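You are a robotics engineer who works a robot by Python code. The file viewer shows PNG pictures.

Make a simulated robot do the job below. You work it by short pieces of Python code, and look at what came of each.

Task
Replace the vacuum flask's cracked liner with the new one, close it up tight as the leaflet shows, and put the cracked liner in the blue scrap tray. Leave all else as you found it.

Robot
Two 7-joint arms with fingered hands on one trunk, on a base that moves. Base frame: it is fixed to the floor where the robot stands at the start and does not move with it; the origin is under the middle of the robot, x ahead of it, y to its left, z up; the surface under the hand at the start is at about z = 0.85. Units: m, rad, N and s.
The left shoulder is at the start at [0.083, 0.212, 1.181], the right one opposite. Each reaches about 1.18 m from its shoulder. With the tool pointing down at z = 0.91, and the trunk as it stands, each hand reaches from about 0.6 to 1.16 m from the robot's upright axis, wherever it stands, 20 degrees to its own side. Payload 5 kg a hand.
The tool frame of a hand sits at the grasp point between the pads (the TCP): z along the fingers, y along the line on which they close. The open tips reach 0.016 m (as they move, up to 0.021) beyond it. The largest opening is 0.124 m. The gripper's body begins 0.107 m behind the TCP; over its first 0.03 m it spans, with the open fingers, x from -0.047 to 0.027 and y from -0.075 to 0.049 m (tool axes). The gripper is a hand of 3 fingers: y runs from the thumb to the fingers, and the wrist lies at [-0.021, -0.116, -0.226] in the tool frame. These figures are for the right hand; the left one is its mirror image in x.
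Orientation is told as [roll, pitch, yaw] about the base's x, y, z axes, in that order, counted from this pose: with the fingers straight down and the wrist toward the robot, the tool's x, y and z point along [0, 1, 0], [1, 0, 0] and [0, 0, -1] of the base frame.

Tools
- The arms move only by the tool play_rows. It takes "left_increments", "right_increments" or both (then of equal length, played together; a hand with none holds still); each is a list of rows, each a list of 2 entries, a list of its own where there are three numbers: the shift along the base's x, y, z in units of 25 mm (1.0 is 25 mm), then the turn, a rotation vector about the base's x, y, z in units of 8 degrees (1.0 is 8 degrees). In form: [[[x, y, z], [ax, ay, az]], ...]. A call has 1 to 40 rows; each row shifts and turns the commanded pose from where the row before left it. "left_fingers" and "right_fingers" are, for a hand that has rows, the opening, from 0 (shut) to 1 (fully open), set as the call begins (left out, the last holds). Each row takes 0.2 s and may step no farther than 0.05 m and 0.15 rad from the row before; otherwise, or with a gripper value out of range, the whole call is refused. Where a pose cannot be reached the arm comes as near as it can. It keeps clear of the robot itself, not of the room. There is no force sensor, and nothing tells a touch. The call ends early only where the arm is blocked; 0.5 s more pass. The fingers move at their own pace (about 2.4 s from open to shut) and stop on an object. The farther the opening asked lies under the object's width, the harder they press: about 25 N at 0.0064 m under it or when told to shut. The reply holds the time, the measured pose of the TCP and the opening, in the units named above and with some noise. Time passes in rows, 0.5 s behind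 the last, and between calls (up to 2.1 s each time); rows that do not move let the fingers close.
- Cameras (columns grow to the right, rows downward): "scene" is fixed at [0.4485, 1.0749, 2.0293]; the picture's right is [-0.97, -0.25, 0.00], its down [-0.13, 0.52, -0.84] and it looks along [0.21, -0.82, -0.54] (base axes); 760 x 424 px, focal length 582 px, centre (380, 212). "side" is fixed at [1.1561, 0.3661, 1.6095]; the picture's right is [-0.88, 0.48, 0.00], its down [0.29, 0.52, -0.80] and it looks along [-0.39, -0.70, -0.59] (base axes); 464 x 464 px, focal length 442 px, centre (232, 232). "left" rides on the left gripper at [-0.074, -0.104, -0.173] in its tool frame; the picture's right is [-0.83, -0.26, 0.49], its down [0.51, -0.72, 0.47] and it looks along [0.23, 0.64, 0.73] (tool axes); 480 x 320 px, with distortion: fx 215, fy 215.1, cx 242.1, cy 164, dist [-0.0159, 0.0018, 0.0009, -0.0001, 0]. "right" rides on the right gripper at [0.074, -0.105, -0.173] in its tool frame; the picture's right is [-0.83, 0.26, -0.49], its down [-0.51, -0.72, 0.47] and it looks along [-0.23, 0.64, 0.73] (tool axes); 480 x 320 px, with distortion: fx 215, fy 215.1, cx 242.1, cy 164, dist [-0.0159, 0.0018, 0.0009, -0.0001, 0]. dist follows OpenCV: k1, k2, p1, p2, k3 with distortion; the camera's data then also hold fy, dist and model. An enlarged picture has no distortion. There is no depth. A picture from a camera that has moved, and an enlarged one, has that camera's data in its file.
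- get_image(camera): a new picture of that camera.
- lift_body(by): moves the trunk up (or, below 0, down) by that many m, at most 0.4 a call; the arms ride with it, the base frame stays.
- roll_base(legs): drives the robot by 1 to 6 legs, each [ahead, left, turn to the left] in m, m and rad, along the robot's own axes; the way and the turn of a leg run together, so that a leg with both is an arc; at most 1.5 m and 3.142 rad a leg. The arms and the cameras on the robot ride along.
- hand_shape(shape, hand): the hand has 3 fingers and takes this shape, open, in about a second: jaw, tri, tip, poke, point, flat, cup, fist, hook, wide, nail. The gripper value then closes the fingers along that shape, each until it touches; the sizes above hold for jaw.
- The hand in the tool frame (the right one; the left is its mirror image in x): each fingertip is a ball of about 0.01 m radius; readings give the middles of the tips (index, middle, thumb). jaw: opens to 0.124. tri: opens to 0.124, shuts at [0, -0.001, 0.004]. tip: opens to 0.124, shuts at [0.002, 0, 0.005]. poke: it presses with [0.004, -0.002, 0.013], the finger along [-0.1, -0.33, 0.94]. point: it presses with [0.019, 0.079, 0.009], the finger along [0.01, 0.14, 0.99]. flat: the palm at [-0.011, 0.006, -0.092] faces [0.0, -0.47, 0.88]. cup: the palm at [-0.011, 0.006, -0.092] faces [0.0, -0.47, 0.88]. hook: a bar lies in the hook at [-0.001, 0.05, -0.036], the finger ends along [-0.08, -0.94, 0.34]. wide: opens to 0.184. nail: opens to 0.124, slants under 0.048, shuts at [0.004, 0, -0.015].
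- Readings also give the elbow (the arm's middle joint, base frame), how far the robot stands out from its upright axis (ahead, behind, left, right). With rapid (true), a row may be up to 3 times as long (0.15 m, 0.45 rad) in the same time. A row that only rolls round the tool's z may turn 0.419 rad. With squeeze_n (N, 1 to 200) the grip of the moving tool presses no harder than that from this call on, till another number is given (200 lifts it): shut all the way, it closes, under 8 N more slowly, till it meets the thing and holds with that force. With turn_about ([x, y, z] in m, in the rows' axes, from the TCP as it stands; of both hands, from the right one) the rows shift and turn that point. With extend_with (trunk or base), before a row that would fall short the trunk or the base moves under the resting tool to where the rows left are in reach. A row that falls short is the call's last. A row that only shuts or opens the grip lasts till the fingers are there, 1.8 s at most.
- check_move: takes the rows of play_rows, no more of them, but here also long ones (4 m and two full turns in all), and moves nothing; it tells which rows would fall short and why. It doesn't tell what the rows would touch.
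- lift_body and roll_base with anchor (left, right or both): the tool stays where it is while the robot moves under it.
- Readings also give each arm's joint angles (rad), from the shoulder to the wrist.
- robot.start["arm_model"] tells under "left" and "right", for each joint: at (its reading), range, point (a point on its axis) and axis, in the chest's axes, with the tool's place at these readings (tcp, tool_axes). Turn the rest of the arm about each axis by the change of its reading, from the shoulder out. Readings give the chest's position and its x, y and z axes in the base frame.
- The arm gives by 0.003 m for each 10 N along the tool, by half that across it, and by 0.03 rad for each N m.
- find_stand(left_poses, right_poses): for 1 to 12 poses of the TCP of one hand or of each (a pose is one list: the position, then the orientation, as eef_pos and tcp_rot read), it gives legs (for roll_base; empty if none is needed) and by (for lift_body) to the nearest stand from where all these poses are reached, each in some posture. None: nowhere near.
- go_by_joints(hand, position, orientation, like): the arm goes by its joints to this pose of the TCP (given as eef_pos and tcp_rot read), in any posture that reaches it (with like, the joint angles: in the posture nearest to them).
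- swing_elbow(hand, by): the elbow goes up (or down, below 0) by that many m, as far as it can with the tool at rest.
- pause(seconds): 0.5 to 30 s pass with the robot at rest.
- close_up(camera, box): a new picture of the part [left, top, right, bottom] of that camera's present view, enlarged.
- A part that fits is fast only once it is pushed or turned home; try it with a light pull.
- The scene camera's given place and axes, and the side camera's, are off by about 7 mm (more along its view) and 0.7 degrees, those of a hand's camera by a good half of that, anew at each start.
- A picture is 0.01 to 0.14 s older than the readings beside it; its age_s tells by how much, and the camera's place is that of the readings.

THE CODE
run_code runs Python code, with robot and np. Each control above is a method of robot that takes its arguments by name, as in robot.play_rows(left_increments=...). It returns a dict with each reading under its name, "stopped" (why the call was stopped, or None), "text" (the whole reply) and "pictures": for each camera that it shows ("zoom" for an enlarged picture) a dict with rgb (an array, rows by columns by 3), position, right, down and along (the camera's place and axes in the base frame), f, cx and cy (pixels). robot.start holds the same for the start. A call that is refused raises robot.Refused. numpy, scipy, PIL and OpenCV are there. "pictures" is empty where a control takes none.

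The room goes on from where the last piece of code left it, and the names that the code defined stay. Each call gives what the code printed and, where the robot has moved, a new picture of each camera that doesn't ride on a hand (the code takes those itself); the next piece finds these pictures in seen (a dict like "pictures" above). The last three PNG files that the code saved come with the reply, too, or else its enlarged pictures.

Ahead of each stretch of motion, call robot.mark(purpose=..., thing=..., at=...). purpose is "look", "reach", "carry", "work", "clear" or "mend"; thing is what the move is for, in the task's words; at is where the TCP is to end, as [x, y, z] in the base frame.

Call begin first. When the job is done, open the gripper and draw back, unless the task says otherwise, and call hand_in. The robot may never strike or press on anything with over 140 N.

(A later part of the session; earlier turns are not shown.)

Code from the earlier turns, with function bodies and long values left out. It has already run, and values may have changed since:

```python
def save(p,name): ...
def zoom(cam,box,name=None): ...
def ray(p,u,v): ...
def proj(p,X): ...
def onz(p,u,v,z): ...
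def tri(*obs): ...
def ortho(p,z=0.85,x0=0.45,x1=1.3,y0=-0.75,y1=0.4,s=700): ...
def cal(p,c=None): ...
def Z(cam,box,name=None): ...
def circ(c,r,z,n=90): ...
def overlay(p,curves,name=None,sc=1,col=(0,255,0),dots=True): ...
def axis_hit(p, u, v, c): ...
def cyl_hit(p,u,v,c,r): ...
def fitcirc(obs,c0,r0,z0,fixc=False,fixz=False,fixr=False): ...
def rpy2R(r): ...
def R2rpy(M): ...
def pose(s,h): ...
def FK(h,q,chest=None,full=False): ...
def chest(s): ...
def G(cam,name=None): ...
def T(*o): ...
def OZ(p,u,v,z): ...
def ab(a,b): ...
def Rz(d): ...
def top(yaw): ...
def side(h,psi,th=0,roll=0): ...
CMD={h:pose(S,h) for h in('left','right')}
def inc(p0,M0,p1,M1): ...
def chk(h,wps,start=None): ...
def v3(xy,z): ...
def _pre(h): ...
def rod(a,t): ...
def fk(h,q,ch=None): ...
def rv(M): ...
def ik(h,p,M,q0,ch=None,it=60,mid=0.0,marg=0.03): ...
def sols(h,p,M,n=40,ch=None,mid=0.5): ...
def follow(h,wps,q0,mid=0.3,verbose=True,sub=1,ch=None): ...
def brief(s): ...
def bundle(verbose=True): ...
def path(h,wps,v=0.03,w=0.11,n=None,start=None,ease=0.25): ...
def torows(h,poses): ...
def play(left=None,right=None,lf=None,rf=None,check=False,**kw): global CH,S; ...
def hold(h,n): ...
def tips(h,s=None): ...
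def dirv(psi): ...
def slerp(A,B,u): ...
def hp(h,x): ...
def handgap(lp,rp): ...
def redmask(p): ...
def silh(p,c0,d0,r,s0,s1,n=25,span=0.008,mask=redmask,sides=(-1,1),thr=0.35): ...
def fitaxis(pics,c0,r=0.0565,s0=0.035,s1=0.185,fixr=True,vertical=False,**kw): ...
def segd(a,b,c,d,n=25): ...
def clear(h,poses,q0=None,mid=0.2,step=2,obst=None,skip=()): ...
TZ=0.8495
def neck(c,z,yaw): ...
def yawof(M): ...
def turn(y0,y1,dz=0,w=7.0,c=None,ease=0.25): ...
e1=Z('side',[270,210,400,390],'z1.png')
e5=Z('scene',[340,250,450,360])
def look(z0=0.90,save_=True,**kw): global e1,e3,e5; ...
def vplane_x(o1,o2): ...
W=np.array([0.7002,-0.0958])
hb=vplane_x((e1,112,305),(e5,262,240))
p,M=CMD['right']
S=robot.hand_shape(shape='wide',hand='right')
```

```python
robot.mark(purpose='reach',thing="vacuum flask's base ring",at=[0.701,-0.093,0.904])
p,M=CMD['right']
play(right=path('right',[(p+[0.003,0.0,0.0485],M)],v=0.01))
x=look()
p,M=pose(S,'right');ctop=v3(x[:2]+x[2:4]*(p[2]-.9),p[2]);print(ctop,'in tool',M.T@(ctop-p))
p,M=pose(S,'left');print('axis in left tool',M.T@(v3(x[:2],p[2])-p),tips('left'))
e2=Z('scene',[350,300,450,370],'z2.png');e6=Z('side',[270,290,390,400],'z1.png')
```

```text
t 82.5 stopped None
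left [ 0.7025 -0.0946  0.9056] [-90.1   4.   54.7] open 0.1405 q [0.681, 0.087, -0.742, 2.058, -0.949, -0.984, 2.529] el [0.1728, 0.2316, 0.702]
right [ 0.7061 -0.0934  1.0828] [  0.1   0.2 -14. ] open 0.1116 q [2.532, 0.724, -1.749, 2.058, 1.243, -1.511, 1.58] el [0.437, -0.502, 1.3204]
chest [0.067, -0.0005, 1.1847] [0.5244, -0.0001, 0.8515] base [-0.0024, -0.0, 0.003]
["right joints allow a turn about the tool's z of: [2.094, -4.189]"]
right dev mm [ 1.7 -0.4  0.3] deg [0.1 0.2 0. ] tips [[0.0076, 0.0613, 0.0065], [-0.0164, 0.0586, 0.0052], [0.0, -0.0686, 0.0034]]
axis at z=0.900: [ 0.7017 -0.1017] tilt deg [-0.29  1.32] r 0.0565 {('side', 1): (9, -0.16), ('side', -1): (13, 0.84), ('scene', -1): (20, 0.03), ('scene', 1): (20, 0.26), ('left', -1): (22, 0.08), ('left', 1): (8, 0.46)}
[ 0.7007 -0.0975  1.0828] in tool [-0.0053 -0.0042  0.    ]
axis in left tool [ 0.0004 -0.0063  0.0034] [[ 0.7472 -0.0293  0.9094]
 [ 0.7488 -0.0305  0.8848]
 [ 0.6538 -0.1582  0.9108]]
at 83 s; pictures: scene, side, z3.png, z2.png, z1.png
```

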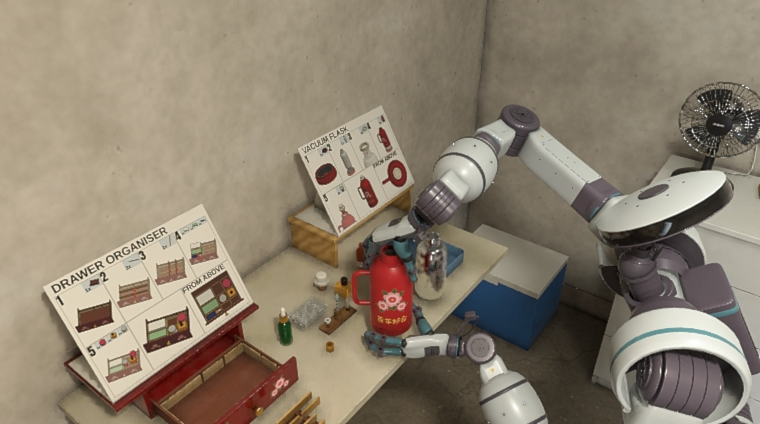

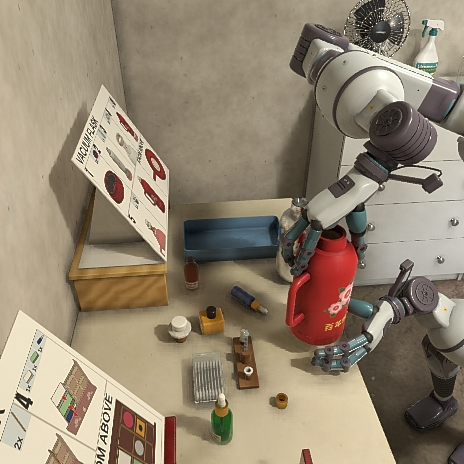

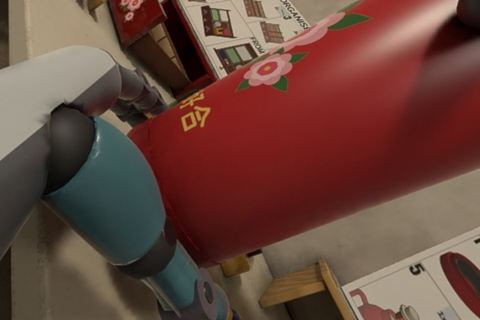

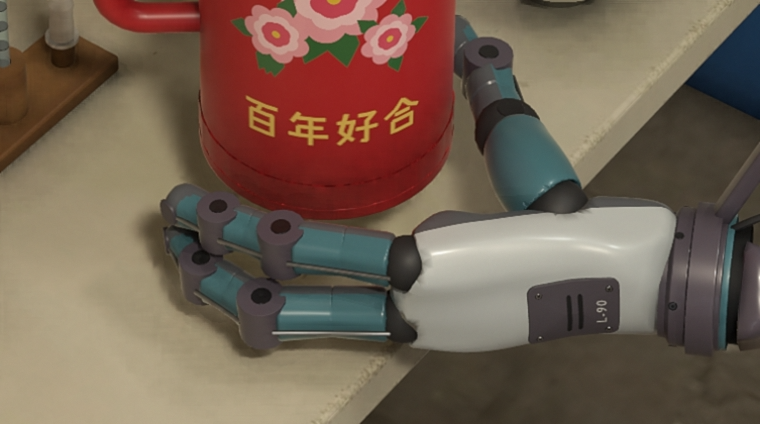

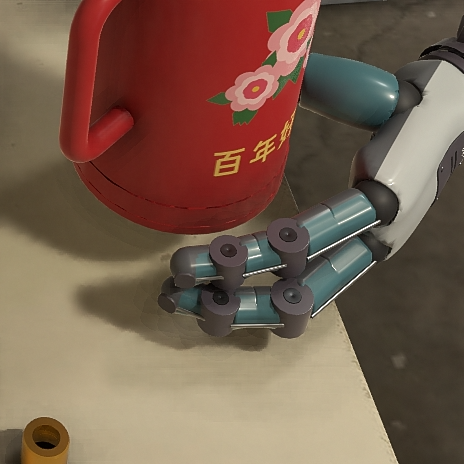

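```python
c=x[:2]
print('seam',cyl_hit(e6,140,199,c,.057),cyl_hit(e6,190,208,c,.057),cyl_hit(e2,330,184,c,.057),cyl_hit(e2,400,172,c,.057))
p,M=CMD['right']
play(right=path('right',[(p+[0.0005,0.004,0.002],M)],n=2))
play(left=hold('left',1),lf=0.0)
def yawdev(h):
    p,M=pose(S,h);return round(float(np.degrees(rv(M@CMD[h][1].T))[2]),2)
print('zero',yawdev('left'),yawdev('right'),S['left_fingertips'],S['right_fingertips'])
x=look()
p,M=pose(S,'right');ctop=v3(x[:2]+x[2:4]*(p[2]-.9),p[2]);print(ctop,'in tool',M.T@(ctop-p))
e2=Z('scene',[350,300,450,370],'z2.png');e6=Z('side',[270,290,390,400],'z1.png')
```

```text
seam [ 0.7482 -0.0687  0.9162] [ 0.729  -0.0517  0.9158] [ 0.6871 -0.0466  0.9154] [ 0.6591 -0.0638  0.9128]
t 83.2 stopped None
left [ 0.7025 -0.0944  0.9056] [-90.1   4.   54.7] open 0.1405 q [0.681, 0.087, -0.742, 2.058, -0.949, -0.984, 2.529] el [0.1728, 0.2316, 0.702]
right [ 0.7048 -0.0882  1.0859] [  0.1   0.2 -14. ] open 0.1116 q [2.539, 0.714, -1.754, 2.053, 1.248, -1.508, 1.585] el [0.4379, -0.4987, 1.3248]
chest [0.0669, -0.0002, 1.185] [0.5241, 0.0001, 0.8517] base [-0.0024, -0.0, 0.003]
["right joints allow a turn about the tool's z of: [2.094, -4.189]"]
right dev mm [-0.1  0.8  1.4] deg [0.1 0.2 0. ] tips [[0.0076, 0.0613, 0.0065], [-0.0164, 0.0586, 0.0052], [0.0, -0.0686, 0.0034]]
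t 84.5 stopped None
left [ 0.7025 -0.0945  0.9056] [-90.1   4.   54.7] open 0.1134 q [0.681, 0.087, -0.742, 2.058, -0.949, -0.984, 2.529] el [0.1728, 0.2316, 0.702]
right [ 0.7049 -0.0877  1.0854] [  0.1   0.2 -14. ] open 0.1116 q [2.539, 0.712, -1.754, 2.053, 1.248, -1.51, 1.587] el [0.4379, -0.4987, 1.3248]
chest [0.0669, -0.0004, 1.1849] [0.5242, -0.0001, 0.8516] base [-0.0024, -0.0, 0.003]
["left joints allow a turn about the tool's z of: [6.283, -1.92]"]
left dev mm [ 0.6 -0.6 -1.4] deg [-0.1  0.  -0.3] tips [[-0.0091, 0.0718, 0.0032], [0.0149, 0.061, 0.005], [-0.0009, -0.0728, 0.0019]]
zero -0.28 0.02 [[-0.0091, 0.0718, 0.0032], [0.0149, 0.061, 0.005], [-0.0009, -0.0728, 0.0019]] [[0.0076, 0.0613, 0.0065], [-0.0164, 0.0586, 0.0052], [0.0, -0.0686, 0.0034]]
axis at z=0.900: [ 0.7028 -0.0961] tilt deg [-0.52  1.23] r 0.0565 {('side', 1): (16, 2.07), ('side', -1): (16, 0.59), ('scene', -1): (20, -0.12), ('scene', 1): (21, -0.1), ('left', 1): (9, 0.48), ('left', -1): (22, -0.05)}
[ 0.7011 -0.0921  1.0854] in tool [-0.0052 -0.0026  0.    ]
at 87 s; pictures: scene, side, z3.png, z2.png, z1.png
```

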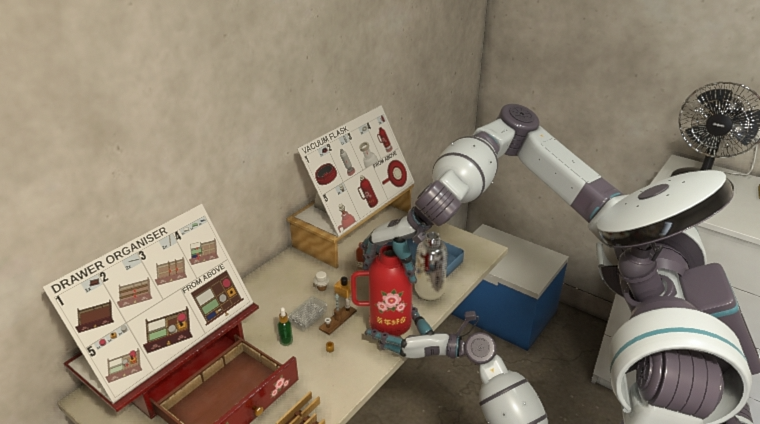

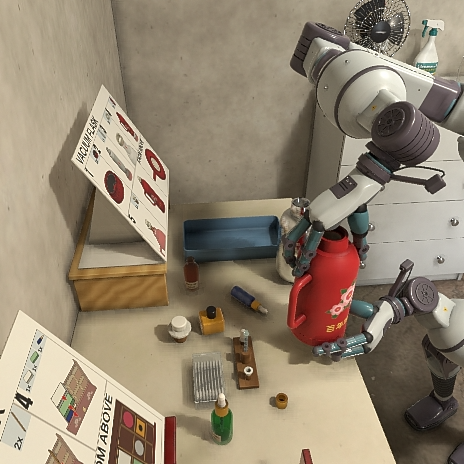

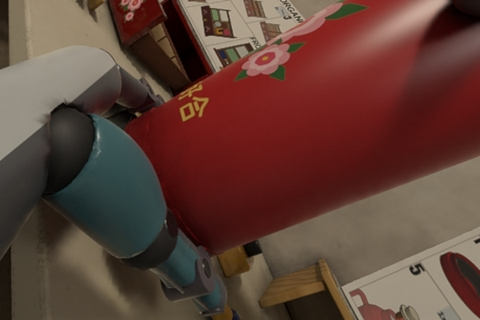

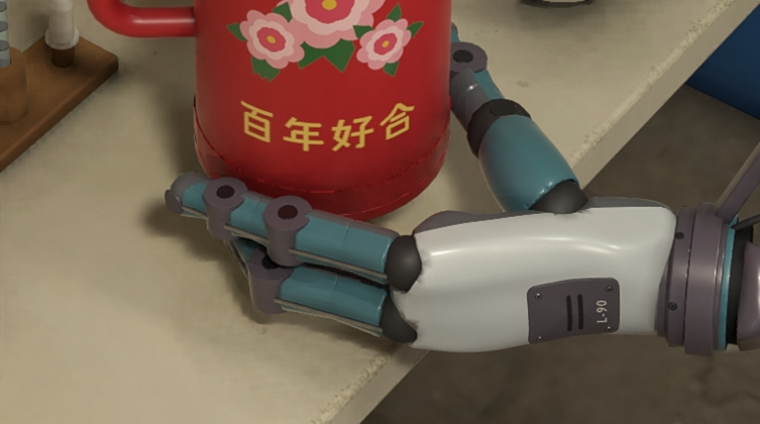

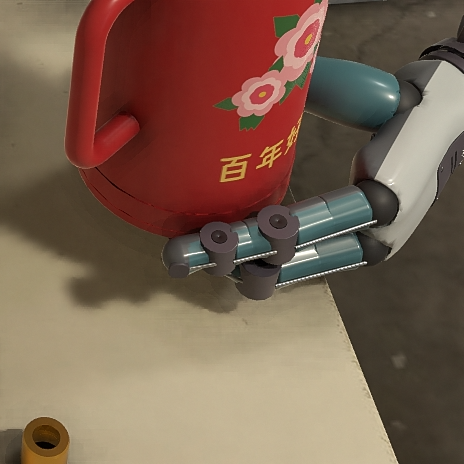

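```python
robot.mark(purpose='work',thing="vacuum flask's shell, unscrew it",at=[0.70,-0.09,1.087])
AX=np.array([-0.0045,-0.003,0])
play(right=turn(-14,-9,w=2.5))
print('dev',yawdev('left'),yawdev('right'),S['left_fingertips'],S['right_fingertips'])
x=look()
p,M=pose(S,'right');ctop=v3(x[:2]+x[2:4]*(p[2]-.9),p[2]);print(ctop,'in tool',M.T@(ctop-p))
e2=Z('scene',[350,300,450,370],'z2.png');e6=Z('side',[270,290,390,400],'z1.png');f2=Z('side',[270,200,390,320],'z3.png')
```

```text
t 88.0 stopped None
left [ 0.7024 -0.0946  0.9056] [-90.1   4.   54.7] open 0.0887 q [0.681, 0.087, -0.742, 2.058, -0.949, -0.984, 2.529] el [0.1728, 0.2316, 0.702]
right [ 0.7049 -0.0881  1.0859] [-0.1  0.2 -8.8] open 0.1107 q [2.531, 0.737, -1.742, 2.058, 1.244, -1.459, 1.494] el [0.4331, -0.5046, 1.3207]
chest [0.0669, -0.0004, 1.1849] [0.5241, -0.0001, 0.8516] base [-0.0024, -0.0, 0.003]
["right joints allow a turn about the tool's z of: [2.094, -4.014]"]
right dev mm [0.3 0.6 1.4] deg [-0.   0.2  0.2] tips [[0.0084, 0.0624, 0.0064], [-0.015, 0.0591, 0.0052], [-0.0004, -0.0671, 0.0037]]
dev -0.28 0.23 [[-0.0086, 0.0713, 0.0047], [0.0145, 0.0064, 0.0036], [0.0002, -0.0705, 0.0028]] [[0.0084, 0.0624, 0.0064], [-0.015, 0.0591, 0.0052], [-0.0004, -0.0671, 0.0037]]
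axis at z=0.900: [ 0.7005 -0.0897] tilt deg [ 0.66 -1.57] r 0.0565 {('side', -1): (22, -0.09), ('side', 1): (17, -0.41), ('scene', -1): (21, -0.64), ('scene', 1): (21, 0.01), ('left', 1): (7, 0.5), ('left', -1): (23, 0.6)}
[ 0.7026 -0.0948  1.0859] in tool [-0.007  -0.0012  0.    ]
at 88 s; pictures: scene, side, z2.png, z1.png, z3.png
```

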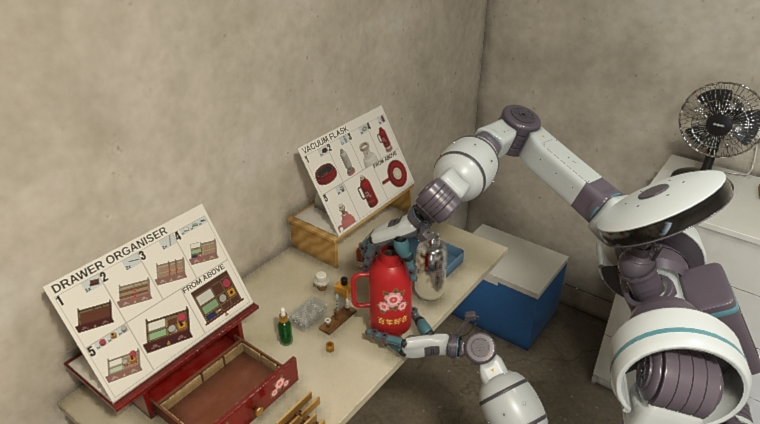

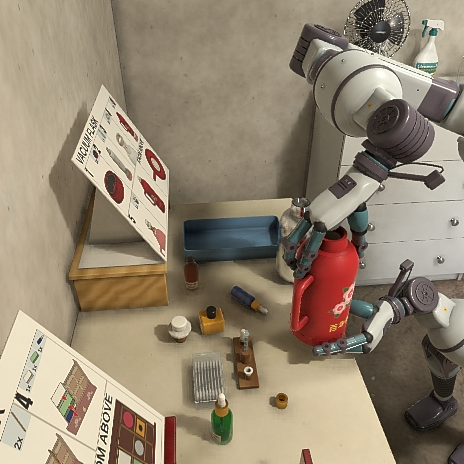

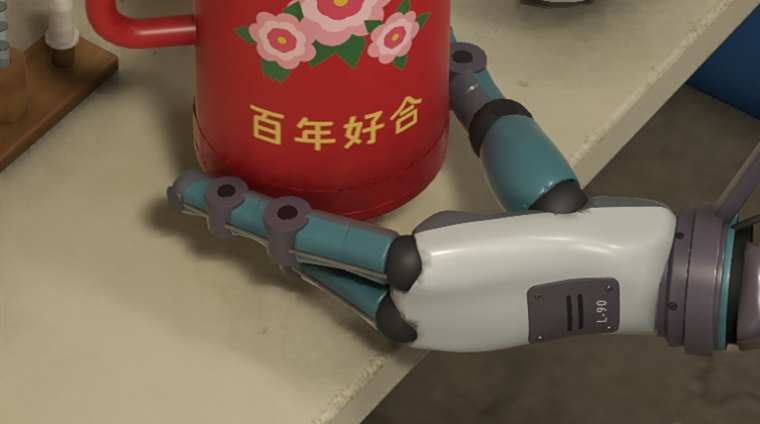

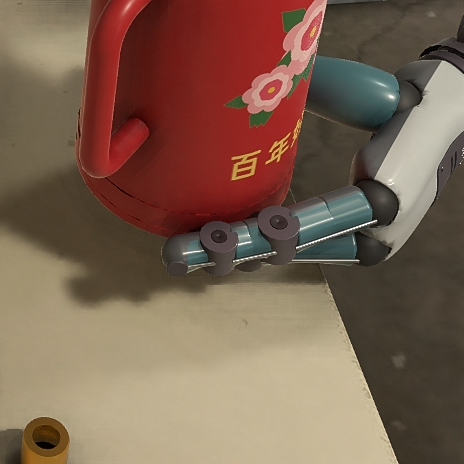

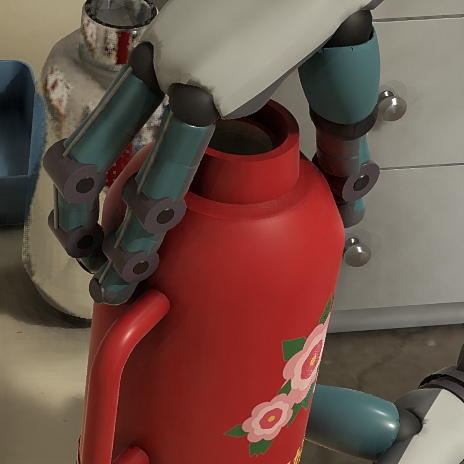

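```python
S=robot.pause(seconds=1.0);brief(S)
print('dev',yawdev('left'),yawdev('right'),S['left_fingertips'],S['right_fingertips'])
e2=Z('scene',[350,300,450,370],'z2.png');e6=Z('side',[290,310,370,380],'z1.png');e3=Z('left',[140,120,320,320],'z3.png')
```

```text
t 89.0 stopped None
left [ 0.7024 -0.0944  0.9055] [-90.2   4.   54.7] open 0.0859 q [0.681, 0.091, -0.742, 2.059, -0.944, -0.983, 2.527] el [0.1703, 0.232, 0.7049]
right [ 0.7049 -0.0882  1.0857] [ 0.1  0.1 -8.6] open 0.1119 q [2.529, 0.738, -1.742, 2.061, 1.241, -1.457, 1.494] el [0.4331, -0.5046, 1.3207]
chest [0.0669, -0.0004, 1.1849] [0.5242, -0.0001, 0.8516] base [-0.0024, -0.0, 0.003]
dev -0.33 0.41 [[-0.0086, 0.0713, 0.0047], [0.0143, -0.0013, -0.0002], [0.0013, -0.0622, 0.004]] [[0.0084, 0.0624, 0.0064], [-0.015, 0.0591, 0.0052], [-0.0004, -0.0671, 0.0037]]
at 89 s; pictures: scene, side, z2.png, z1.png, z3.png
```

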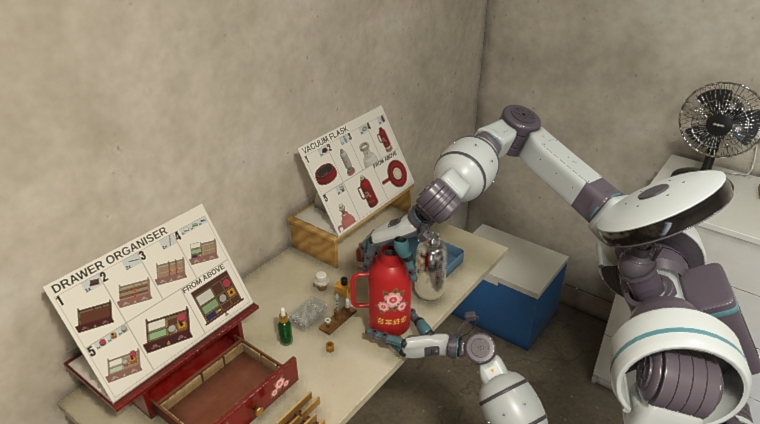

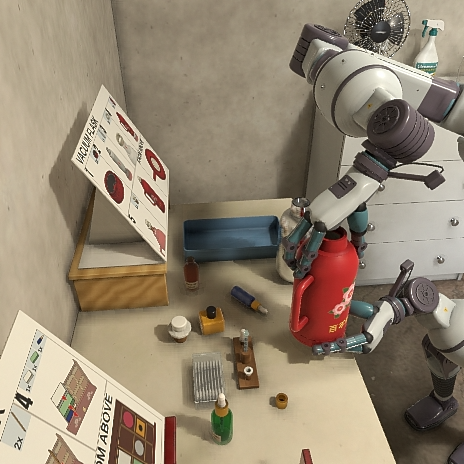

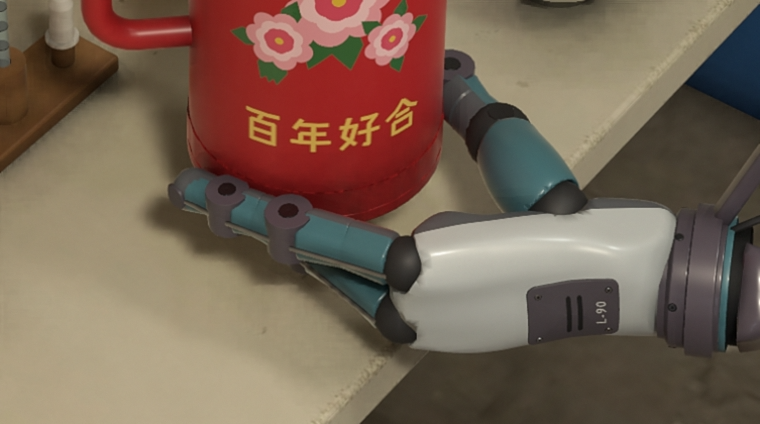

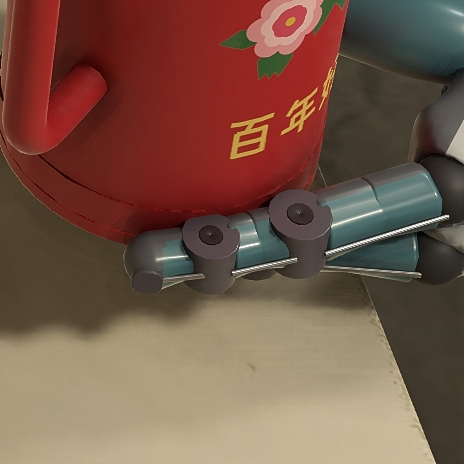

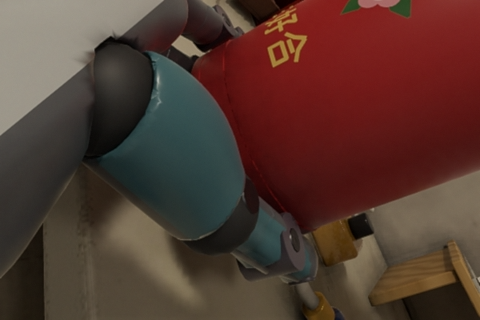

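```python
def state():
    print('dev',yawdev('left'),yawdev('right'),'L',S['left_fingertips'],'R',S['right_fingertips'])
play(right=turn(-9,-4,w=2.5));state()
e2=Z('scene',[350,300,450,370],'z2.png');e6=Z('side',[290,310,370,380],'z1.png');f2=Z('side',[270,200,390,320],'z3.png')
```

```text
t 90.3 stopped None
left [ 0.7027 -0.0943  0.9054] [-90.2   3.8  55.4] open 0.0813 q [0.677, 0.082, -0.742, 2.051, -0.967, -0.99, 2.536] el [0.1711, 0.228, 0.7031]
right [ 0.7041 -0.0884  1.0855] [-0.1 -0.1 -4.3] open 0.1117 q [2.524, 0.756, -1.74, 2.068, 1.239, -1.414, 1.424] el [0.426, -0.5145, 1.3165]
chest [0.0667, -0.0005, 1.186] [0.5231, -0.0001, 0.8523] base [-0.0024, -0.0, 0.003]
["right joints allow a turn about the tool's z of: [2.269, -4.014]"]
right dev mm [-0.1 -0.   1. ] deg [-0.1 -0.1 -0.3] tips [[0.0065, 0.0625, 0.0056], [-0.0162, 0.0582, 0.0054], [0.0029, -0.0664, 0.0036]]
dev 0.42 -0.3 L [[-0.0092, 0.0684, 0.0043], [0.0143, -0.0013, -0.0002], [0.0013, -0.0622, 0.004]] R [[0.0065, 0.0625, 0.0056], [-0.0162, 0.0582, 0.0054], [0.0029, -0.0664, 0.0036]]
at 90 s; pictures: scene, side, z2.png, z1.png, z3.png
```

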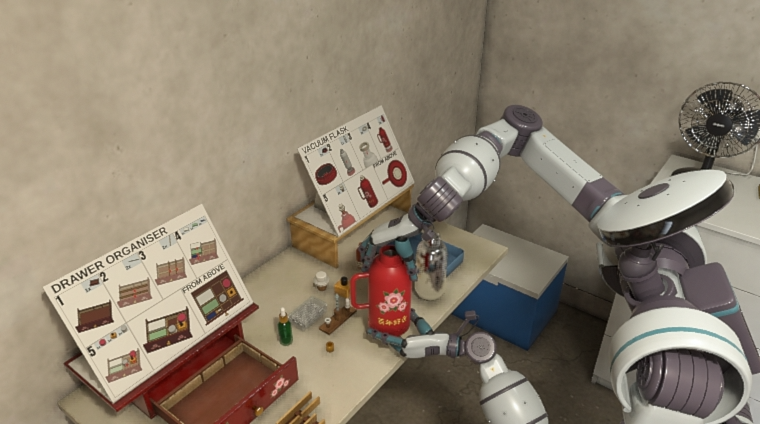

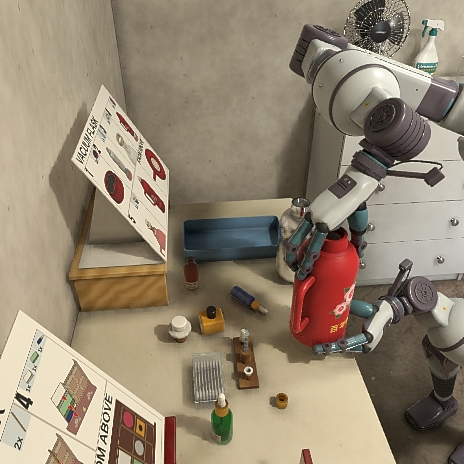

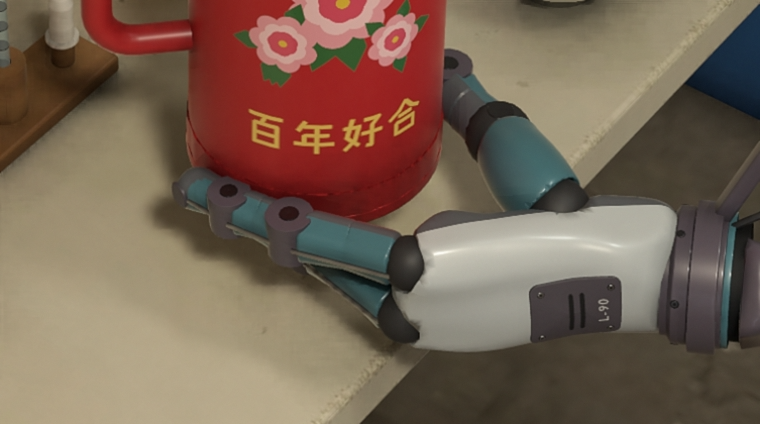

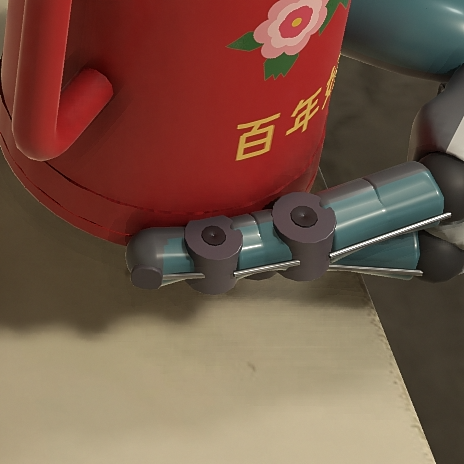

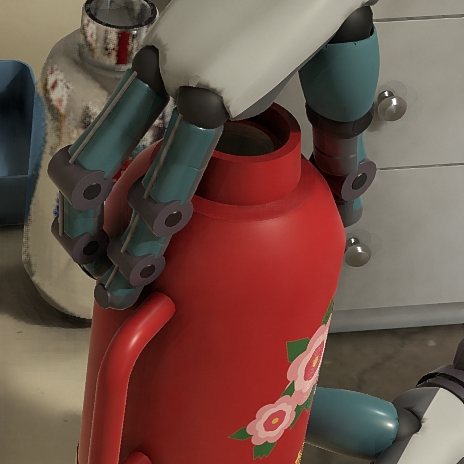

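```python
y=-4
for k in range(2):
    play(right=turn(y,y+5,w=2.5));y+=5;state()
    tr=np.array(S['right_fingertips'])
    if abs(tr[0,1]-0.0625)>0.004 or abs(tr[2,1]+0.0664)>0.004: break
x=look(save_=False)
p,M=pose(S,'right');ctop=v3(x[:2]+x[2:4]*(p[2]-.9),p[2]);print(ctop,'in tool',M.T@(ctop-p))
e2=Z('scene',[350,300,450,370],'z2.png');e6=Z('side',[290,310,370,380],'z1.png');f2=Z('side',[270,200,390,320],'z3.png')
```

```text
t 91.3 stopped None
left [ 0.7023 -0.0944  0.9057] [-90.1   3.6  56. ] open 0.0814 q [0.675, 0.077, -0.744, 2.049, -0.977, -0.995, 2.536] el [0.1688, 0.226, 0.7049]
right [ 0.7039 -0.0883  1.0857] [ 0.2 -0.3  0.5] open 0.1113 q [2.512, 0.778, -1.726, 2.072, 1.241, -1.363, 1.337] el [0.421, -0.5233, 1.3111]
chest [0.0665, -0.0006, 1.186] [0.523, -0.0002, 0.8523] base [-0.0024, -0.0, 0.003]
["right joints allow a turn about the tool's z of: [2.269, -4.014]"]
right dev mm [ 0.1 -0.2  1.2] deg [ 0.2 -0.3 -0.5] tips [[0.0076, 0.0632, 0.0065], [-0.0162, 0.0582, 0.0054], [0.0026, -0.0657, 0.0039]]
dev 1.04 -0.48 L [[-0.0092, 0.0684, 0.0043], [0.0143, -0.0013, -0.0002], [0.0013, -0.0622, 0.004]] R [[0.0076, 0.0632, 0.0065], [-0.0162, 0.0582, 0.0054], [0.0026, -0.0657, 0.0039]]
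t 92.3 stopped None
left [ 0.7023 -0.0942  0.9055] [-90.1   3.6  55.8] open 0.0816 q [0.675, 0.08, -0.744, 2.049, -0.976, -0.991, 2.538] el [0.1665, 0.2288, 0.7041]
right [ 0.7045 -0.0872  1.0852] [-0.1 -0.3  5.8] open 0.1126 q [2.51, 0.794, -1.728, 2.072, 1.257, -1.307, 1.243] el [0.4178, -0.5292, 1.3068]
chest [0.0664, -0.0003, 1.1865] [0.5226, 0.0, 0.8526] base [-0.0024, -0.0, 0.003]
["right joints allow a turn about the tool's z of: [2.443, -3.84]"]
right dev mm [1.1 0.7 0.7] deg [-0.  -0.3 -0.2] tips [[0.0087, 0.0621, 0.0067], [-0.0147, 0.0603, 0.0062], [-0.0011, -0.0671, 0.0044]]
dev 0.81 -0.21 L [[-0.0087, 0.0705, 0.0043], [0.0143, -0.0013, -0.0002], [0.0013, -0.0622, 0.004]] R [[0.0087, 0.0621, 0.0067], [-0.0147, 0.0603, 0.0062], [-0.0011, -0.0671, 0.0044]]
axis at z=0.900: [ 0.7029 -0.0883] tilt deg [-0.11 -1.5 ] r 0.0565 {('side', -1): (18, 0.63), ('side', 1): (18, -0.05), ('scene', -1): (25, -0.65), ('scene', 1): (19, -0.12), ('left', 1): (13, 1.05), ('left', -1): (24, 0.41)}
[ 0.7026 -0.0932  1.0852] in tool [-0.0057 -0.0025 -0.    ]
at 92 s; pictures: scene, side, z2.png, z1.png, z3.png
```

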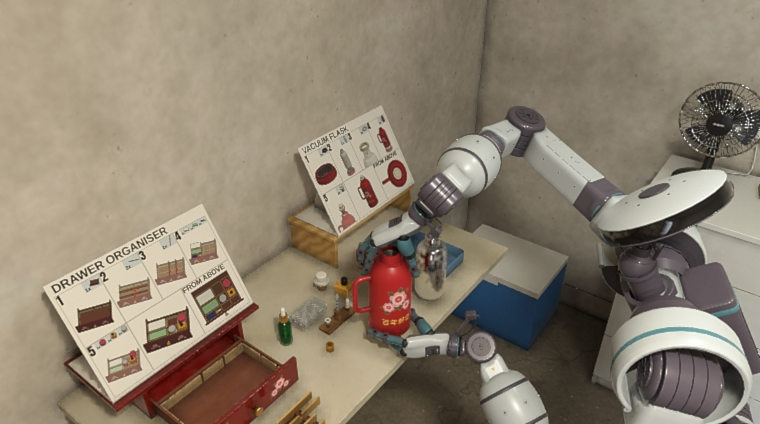

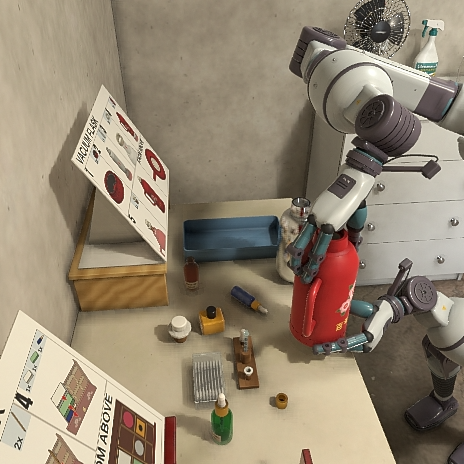

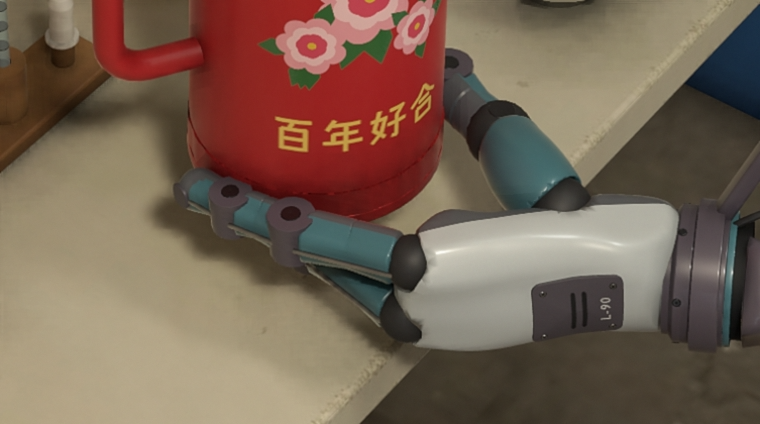

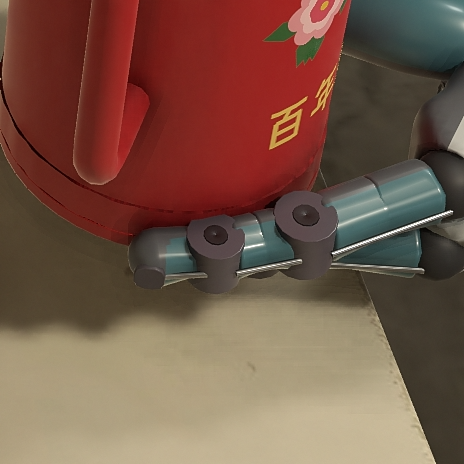

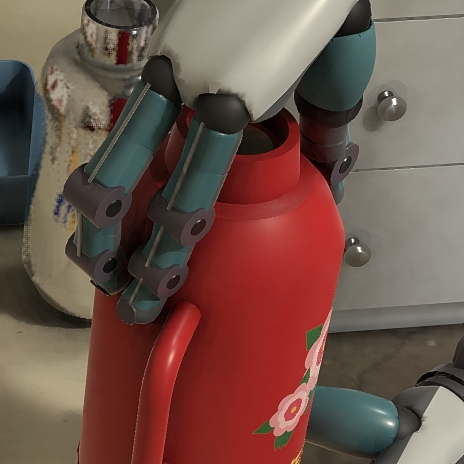

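```python
play(right=turn(y,y+30,w=5,dz=0.0005));y+=30;state()
x=look(save_=False)
p,M=pose(S,'right');ctop=v3(x[:2]+x[2:4]*(p[2]-.9),p[2]);print(ctop,'in tool',M.T@(ctop-p))
e2=Z('scene',[350,300,450,370],'z2.png');e6=Z('side',[290,310,370,380],'z1.png');e3=Z('left',[140,120,320,320],'z3.png')
```

```text
t 94.2 stopped None
left [ 0.7022 -0.0935  0.9035] [-90.1   4.   54.8] open 0.0812 q [0.675, 0.087, -0.742, 2.053, -0.956, -0.983, 2.536] el [0.1711, 0.2297, 0.7045]
right [ 0.7014 -0.0853  1.0842] [ 0.2 -0.3 36.4] open 0.112 q [2.435, 0.878, -1.66, 2.011, 1.482, -1.056, 0.578] el [0.3997, -0.5578, 1.2782]
chest [0.0676, 0.0013, 1.1857] [0.5224, 0.0, 0.8527] base [-0.0024, -0.0, 0.003]
["right joints allow a turn about the tool's z of: [2.967, -3.316]"]
right dev mm [ 0.7  1.9 -0.8] deg [ 0.4 -0.1  0.4] tips [[0.0087, 0.0621, 0.0067], [-0.0147, 0.0603, 0.0062], [-0.0009, -0.0666, 0.0039]]
dev -0.16 0.38 L [[-0.0084, 0.0682, 0.0038], [0.0133, -0.0013, 0.0008], [0.0001, -0.0628, 0.0041]] R [[0.0087, 0.0621, 0.0067], [-0.0147, 0.0603, 0.0062], [-0.0009, -0.0666, 0.0039]]
axis at z=0.900: [ 0.7026 -0.0905] tilt deg [ 0.46 -0.09] r 0.0565 {('side', -1): (25, 0.01), ('side', 1): (25, -0.05), ('scene', -1): (15, -0.32), ('scene', 1): (2, 0.1), ('left', 1): (9, 1.29), ('left', -1): (23, 0.3)}
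[ 0.704  -0.0908  1.0842] in tool [-0.006  -0.0012 -0.    ]
at 94 s; pictures: scene, side, z2.png, z1.png, z3.png
```

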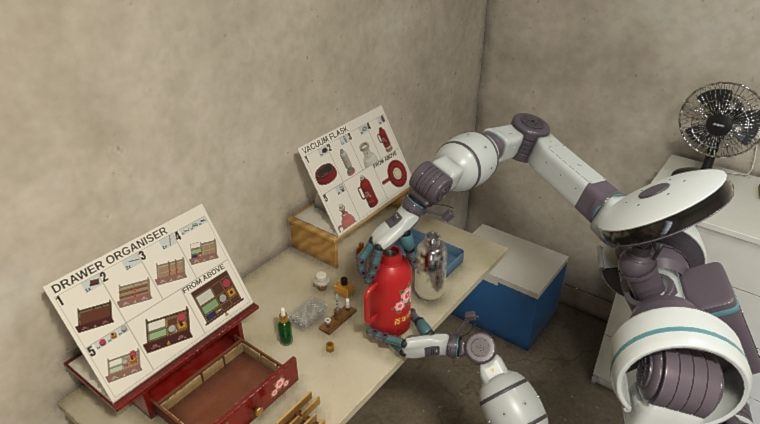

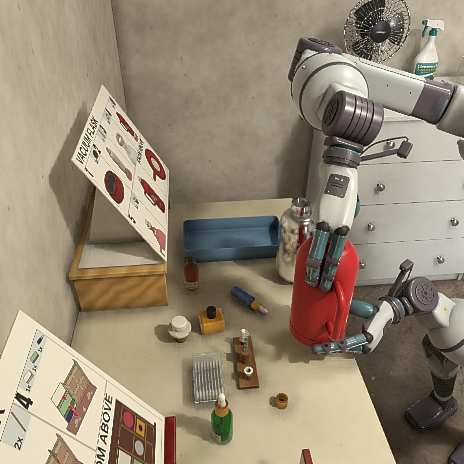

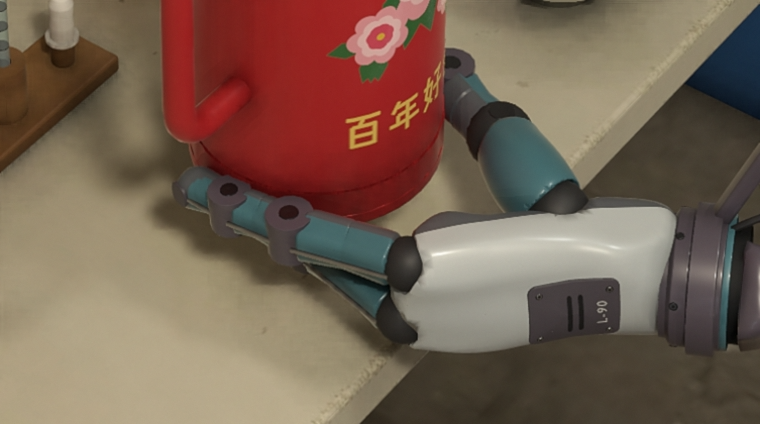

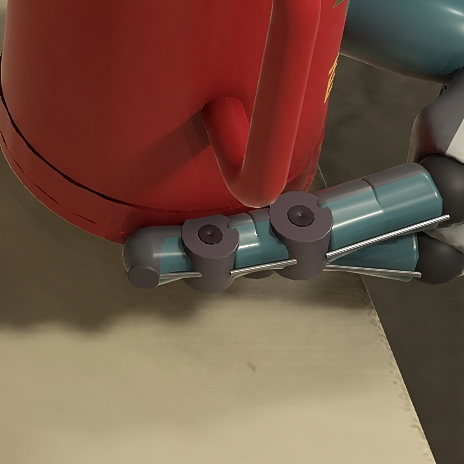

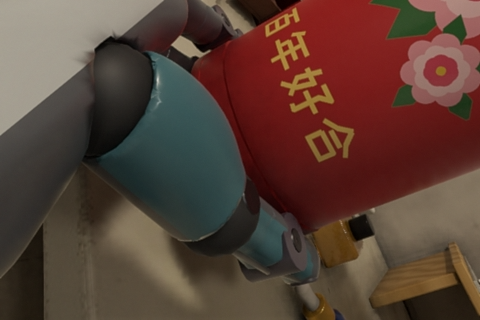

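```python
robot.mark(purpose='clear',thing="vacuum flask's base ring",at=[0.598,-0.021,0.907])
LBASE=CMD['left']
play(left=hold('left',1),lf=0.76)
if S['left_opening']<0.13: play(left=hold('left',1))
p,M=CMD['left']
lp=path('left',[(p-0.13*M[:,2],M)],v=0.022)
play(left=lp)
robot.mark(purpose='work',thing="vacuum flask's shell, unscrew it",at=[0.70,-0.09,1.038])
p,M=CMD['right']
play(right=path('right',[(v3(p+[0,-0.003,0],1.044),M)],v=0.012)+[(v3(p+[0,-0.003,0],z),M) for z in(1.040,1.038)])
e2=Z('scene',[350,300,450,370],'z2.png');e6=Z('side',[280,310,360,380],'z1.png');e3=Z('left',[200,150,380,320],'z3.png')
```

```text
t 97.6 stopped None
left [ 0.7023 -0.0937  0.904 ] [-90.2   3.8  54.7] open 0.1407 q [0.677, 0.089, -0.742, 2.054, -0.953, -0.981, 2.534] el [0.1707, 0.2291, 0.702]
right [ 0.7018 -0.0858  1.0839] [ 0.3 -0.1 36.4] open 0.1126 q [2.435, 0.874, -1.66, 2.009, 1.489, -1.061, 0.574] el [0.402, -0.5577, 1.2757]
chest [0.0674, 0.0012, 1.1857] [0.5223, 0.0, 0.8528] base [-0.0024, -0.0, 0.003]
["left joints allow a turn about the tool's z of: [6.283, -1.92]"]
left dev mm [ 0.4  0.2 -3. ] deg [-0.1 -0.2 -0.3] tips [[-0.0082, 0.0794, -0.0013], [0.0166, 0.0798, 0.0018], [-0.0004, -0.0802, -0.0014]]
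t 99.6 stopped None
left [ 0.5963 -0.0195  0.9045] [-90.2   3.8  54.7] open 0.1407 q [0.463, 0.257, -0.733, 2.325, -0.99, -0.991, 2.539] el [0.069, 0.3108, 0.7058]
right [ 0.7014 -0.0856  1.0842] [-0.1  0.2 35.8] open 0.1126 q [2.461, 0.869, -1.684, 2.011, 1.489, -1.059, 0.588] el [0.3997, -0.5536, 1.2824]
chest [0.0669, 0.0001, 1.1862] [0.5236, -0.0001, 0.852] base [-0.0024, -0.0, 0.003]
["left joints allow a turn about the tool's z of: [4.712, -2.094]"]
left dev mm [ 0.9 -0.2 -2.5] deg [-0.1 -0.2 -0.3] tips [[-0.0082, 0.0794, -0.0013], [0.0166, 0.0798, 0.0018], [-0.0004, -0.0802, -0.0014]]
t 102.0 stopped None
left [ 0.5965 -0.0197  0.9046] [-90.2   3.8  54.7] open 0.1407 q [0.463, 0.255, -0.733, 2.325, -0.99, -0.991, 2.541] el [0.0687, 0.3084, 0.7043]
right [ 0.6994 -0.0893  1.0397] [-0.1  0.2 35.8] open 0.1127 q [2.395, 0.888, -1.7, 2.04, 1.407, -1.021, 0.614] el [0.4034, -0.5596, 1.262]
chest [0.0669, 0.0001, 1.1862] [0.5236, -0.0001, 0.852] base [-0.0024, -0.0, 0.003]
["right joints allow a turn about the tool's z of: [2.793, -3.316]"]
right dev mm [-1.3  0.9  1.7] deg [-0.1  0.1 -0.2] tips [[0.008, 0.0608, 0.0076], [-0.0144, 0.0594, 0.006], [0.0007, -0.0673, 0.0044]]
at 102 s; pictures: scene, side, z2.png, z1.png, z3.png
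```

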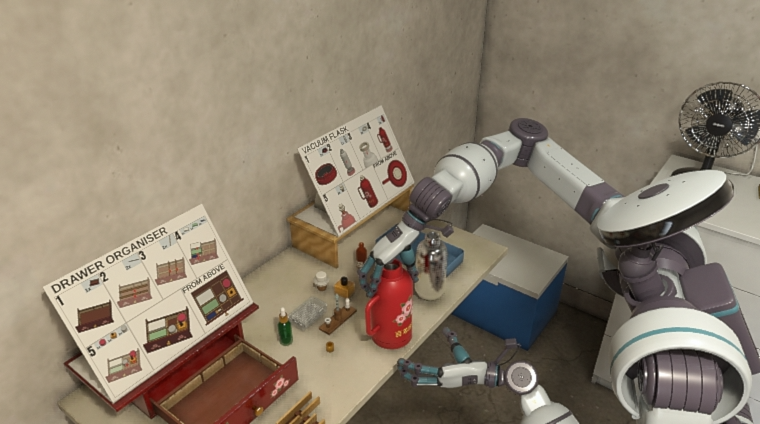

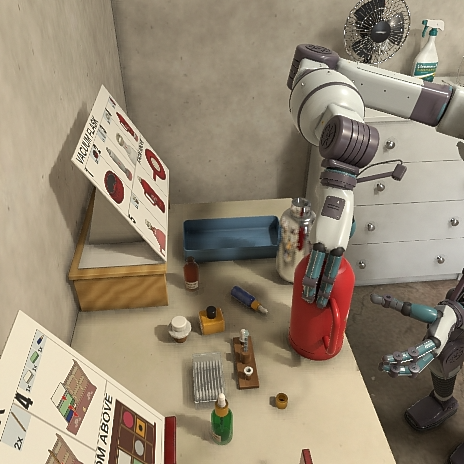

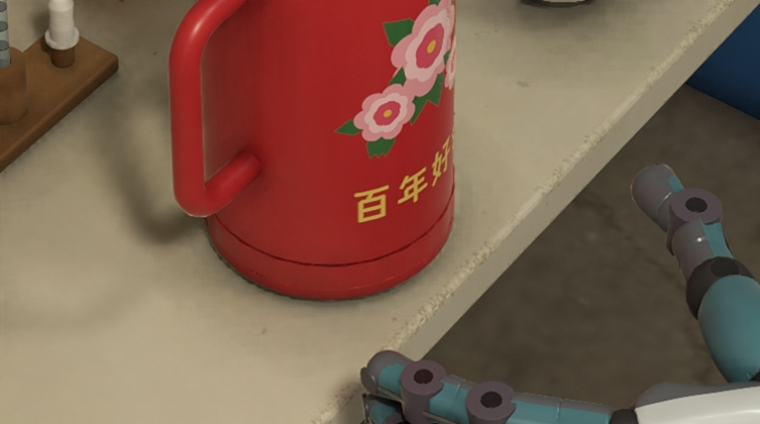

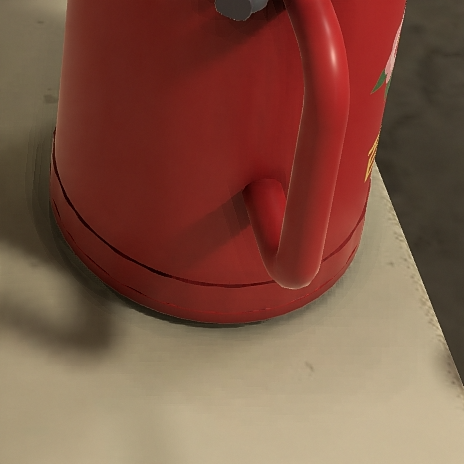

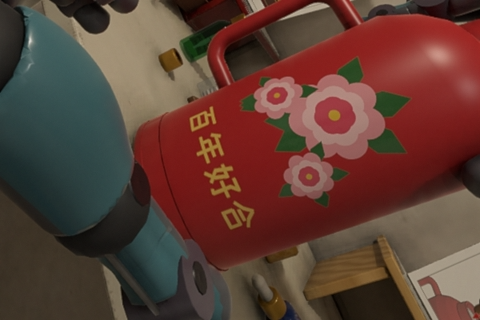

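```python
x=look(TZ,save_=False);c=x[:2]
print('seam',cyl_hit(e6,130,262,c,.057),cyl_hit(e6,220,286,c,.057),cyl_hit(e2,330,264,c,.057),cyl_hit(e2,400,251,c,.057))
p,M=pose(S,'right');ctop=v3(x[:2]+x[2:4]*(p[2]-TZ),p[2]);print(ctop,'in tool',M.T@(ctop-p))
AX=np.array([-0.005,-0.002,0])
rp=turn(36,140,w=7,dz=-0.0005)
t=play(right=rp,check=True);print(handgap([CMD['left']],rp))
if 'every row' in t:
    play(right=rp);state()
    e2=Z('scene',[350,300,450,370],'z2.png');e6=Z('side',[280,310,360,380],'z1.png');e3=Z('left',[200,150,380,320],'z3.png')
```

```text
axis at z=0.850: [ 0.6977 -0.0941] tilt deg [ 0.84 -0.12] r 0.0565 {('side', -1): (25, -0.05), ('side', 1): (25, -0.07), ('scene', -1): (13, -0.81), ('scene', 1): (3, -0.66), ('left', -1): (20, 1.04), ('left', 1): (24, 0.28)}
seam [ 0.7501 -0.0717  0.8715] [ 0.7297 -0.0469  0.8731] [ 0.6849 -0.0385  0.8748] [ 0.6565 -0.0547  0.8736]
[ 0.7005 -0.0945  1.0397] in tool [-0.0048 -0.0021  0.    ]
20 rows: every row is in reach
right fingertips at the last pose, as now bent (base frame): [[0.645, -0.065, 1.031], [0.661, -0.048, 1.032], [0.748, -0.141, 1.034]]
[0.13 0.14 0.14 0.14 0.15 0.14 0.13 0.13 0.12 0.12 0.12 0.12 0.12 0.12 0.12 0.12 0.12 0.12 0.12 0.13]
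t 106.3 stopped None
left [ 0.5966 -0.0197  0.9046] [-90.2   3.8  54.7] open 0.1407 q [0.464, 0.26, -0.738, 2.321, -0.993, -0.995, 2.55] el [0.0691, 0.3117, 0.7079]
right [ 0.6974 -0.0968  1.0371] [  0.    0.  139.9] open 0.1117 q [2.166, 0.63, -1.457, 1.496, 2.248, -1.688, -1.485] el [0.4902, -0.4679, 1.1999]
chest [0.0675, 0.0008, 1.1873] [0.5223, -0.0001, 0.8528] base [-0.0024, -0.0, 0.003]
["right joints allow a turn about the tool's z of: [4.712, -1.571]"]
right dev mm [ 0.1  1.2 -0.4] deg [ 0.   0.  -0.1] tips [[0.008, 0.0608, 0.0076], [-0.0144, 0.0594, 0.006], [0.0007, -0.0673, 0.0044]]
dev -0.27 -0.08 L [[-0.0082, 0.0794, -0.0013], [0.0166, 0.0798, 0.0018], [-0.0004, -0.0802, -0.0014]] R [[0.008, 0.0608, 0.0076], [-0.0144, 0.0594, 0.006], [0.0007, -0.0673, 0.0044]]
at 106 s; pictures: scene, side, z2.png, z1.png, z3.png
```

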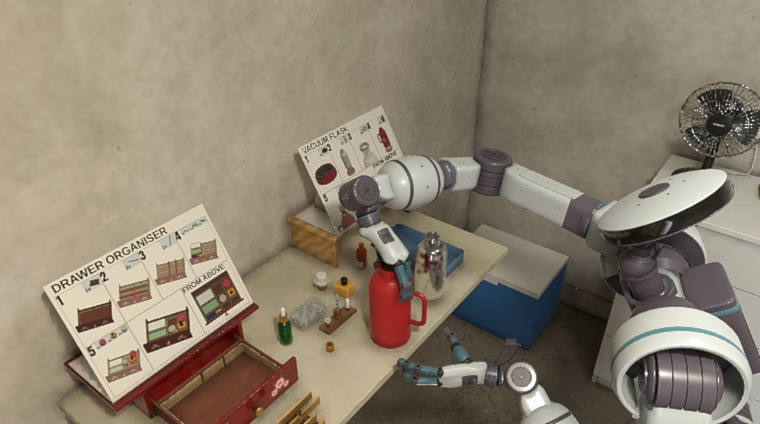

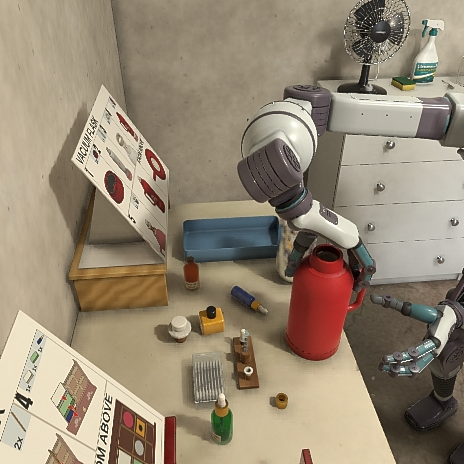

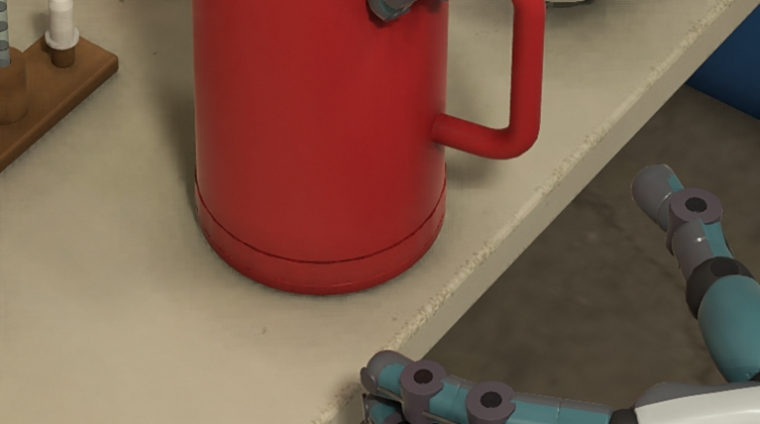

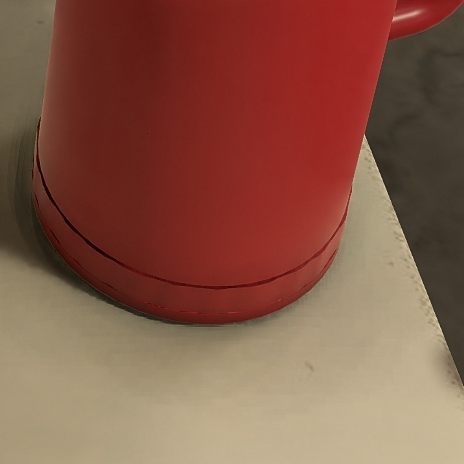

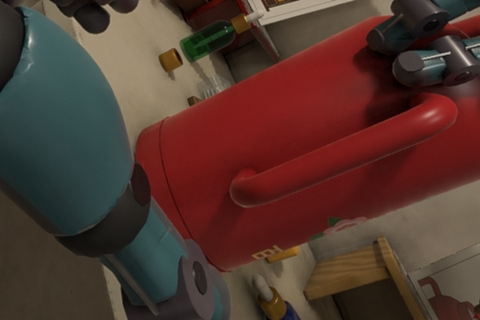

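```python
p,M=CMD['right']
play(right=[(v3(p,1.0355),M)])
play(right=hold('right',1),rf=0.75)
x=look(TZ,save_=False,vertical=True);c=x[:2]
print('seam',cyl_hit(e6,130,270,c,.057),cyl_hit(e6,220,287,c,.057))
```

```text
t 106.8 stopped None
left [ 0.5964 -0.0197  0.9047] [-90.2   3.8  54.7] open 0.1407 q [0.464, 0.262, -0.738, 2.321, -0.993, -0.995, 2.55] el [0.0691, 0.3117, 0.7079]
right [ 0.6972 -0.0971  1.0369] [  0.1   0.1 139.8] open 0.1117 q [2.164, 0.632, -1.457, 1.497, 2.246, -1.688, -1.484] el [0.4885, -0.4665, 1.1976]
chest [0.0672, 0.0008, 1.1874] [0.522, -0.0001, 0.853] base [-0.0024, -0.0, 0.003]
["right joints allow a turn about the tool's z of: [4.712, -1.571]"]
right dev mm [-0.1  0.9  1.4] deg [-0.2 -0.  -0.2] tips [[0.008, 0.0608, 0.0076], [-0.0144, 0.0594, 0.006], [0.0007, -0.0673, 0.0044]]
t 108.6 stopped None
left [ 0.5962 -0.0196  0.9048] [-90.2   3.8  54.7] open 0.1407 q [0.464, 0.262, -0.738, 2.321, -0.993, -0.995, 2.55] el [0.0691, 0.3117, 0.7079]
right [ 0.6959 -0.097   1.0365] [  0.1   0.1 139.8] open 0.1397 q [2.162, 0.632, -1.456, 1.497, 2.244, -1.686, -1.484] el [0.4912, -0.4642, 1.1968]
chest [0.0657, -0.0001, 1.1875] [0.5218, 0.0, 0.8531] base [-0.0024, -0.0, 0.003]
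["right joints allow a turn about the tool's z of: [4.712, -1.571]"]
right dev mm [-1.4  1.   1. ] deg [-0.2 -0.  -0.2] tips [[0.0092, 0.0786, -0.0012], [-0.0142, 0.0776, 0.0012], [-0.0016, -0.0798, -0.0015]]
axis at z=0.850: [ 0.7026 -0.0963] tilt deg [-0.  0.] r 0.0565 {('side', -1): (22, 0.12), ('side', 1): (25, 0.0), ('scene', -1): (12, -0.72), ('scene', 1): (25, -0.06), ('left', -1): (19, 0.65), ('left', 1): (25, 0.14)}
seam [ 0.7524 -0.0687  0.8718] [ 0.73   -0.0464  0.8733]
at 109 s; pictures: scene, side, 245_zoom.png, 246_zoom.png, 247_zoom.png
```

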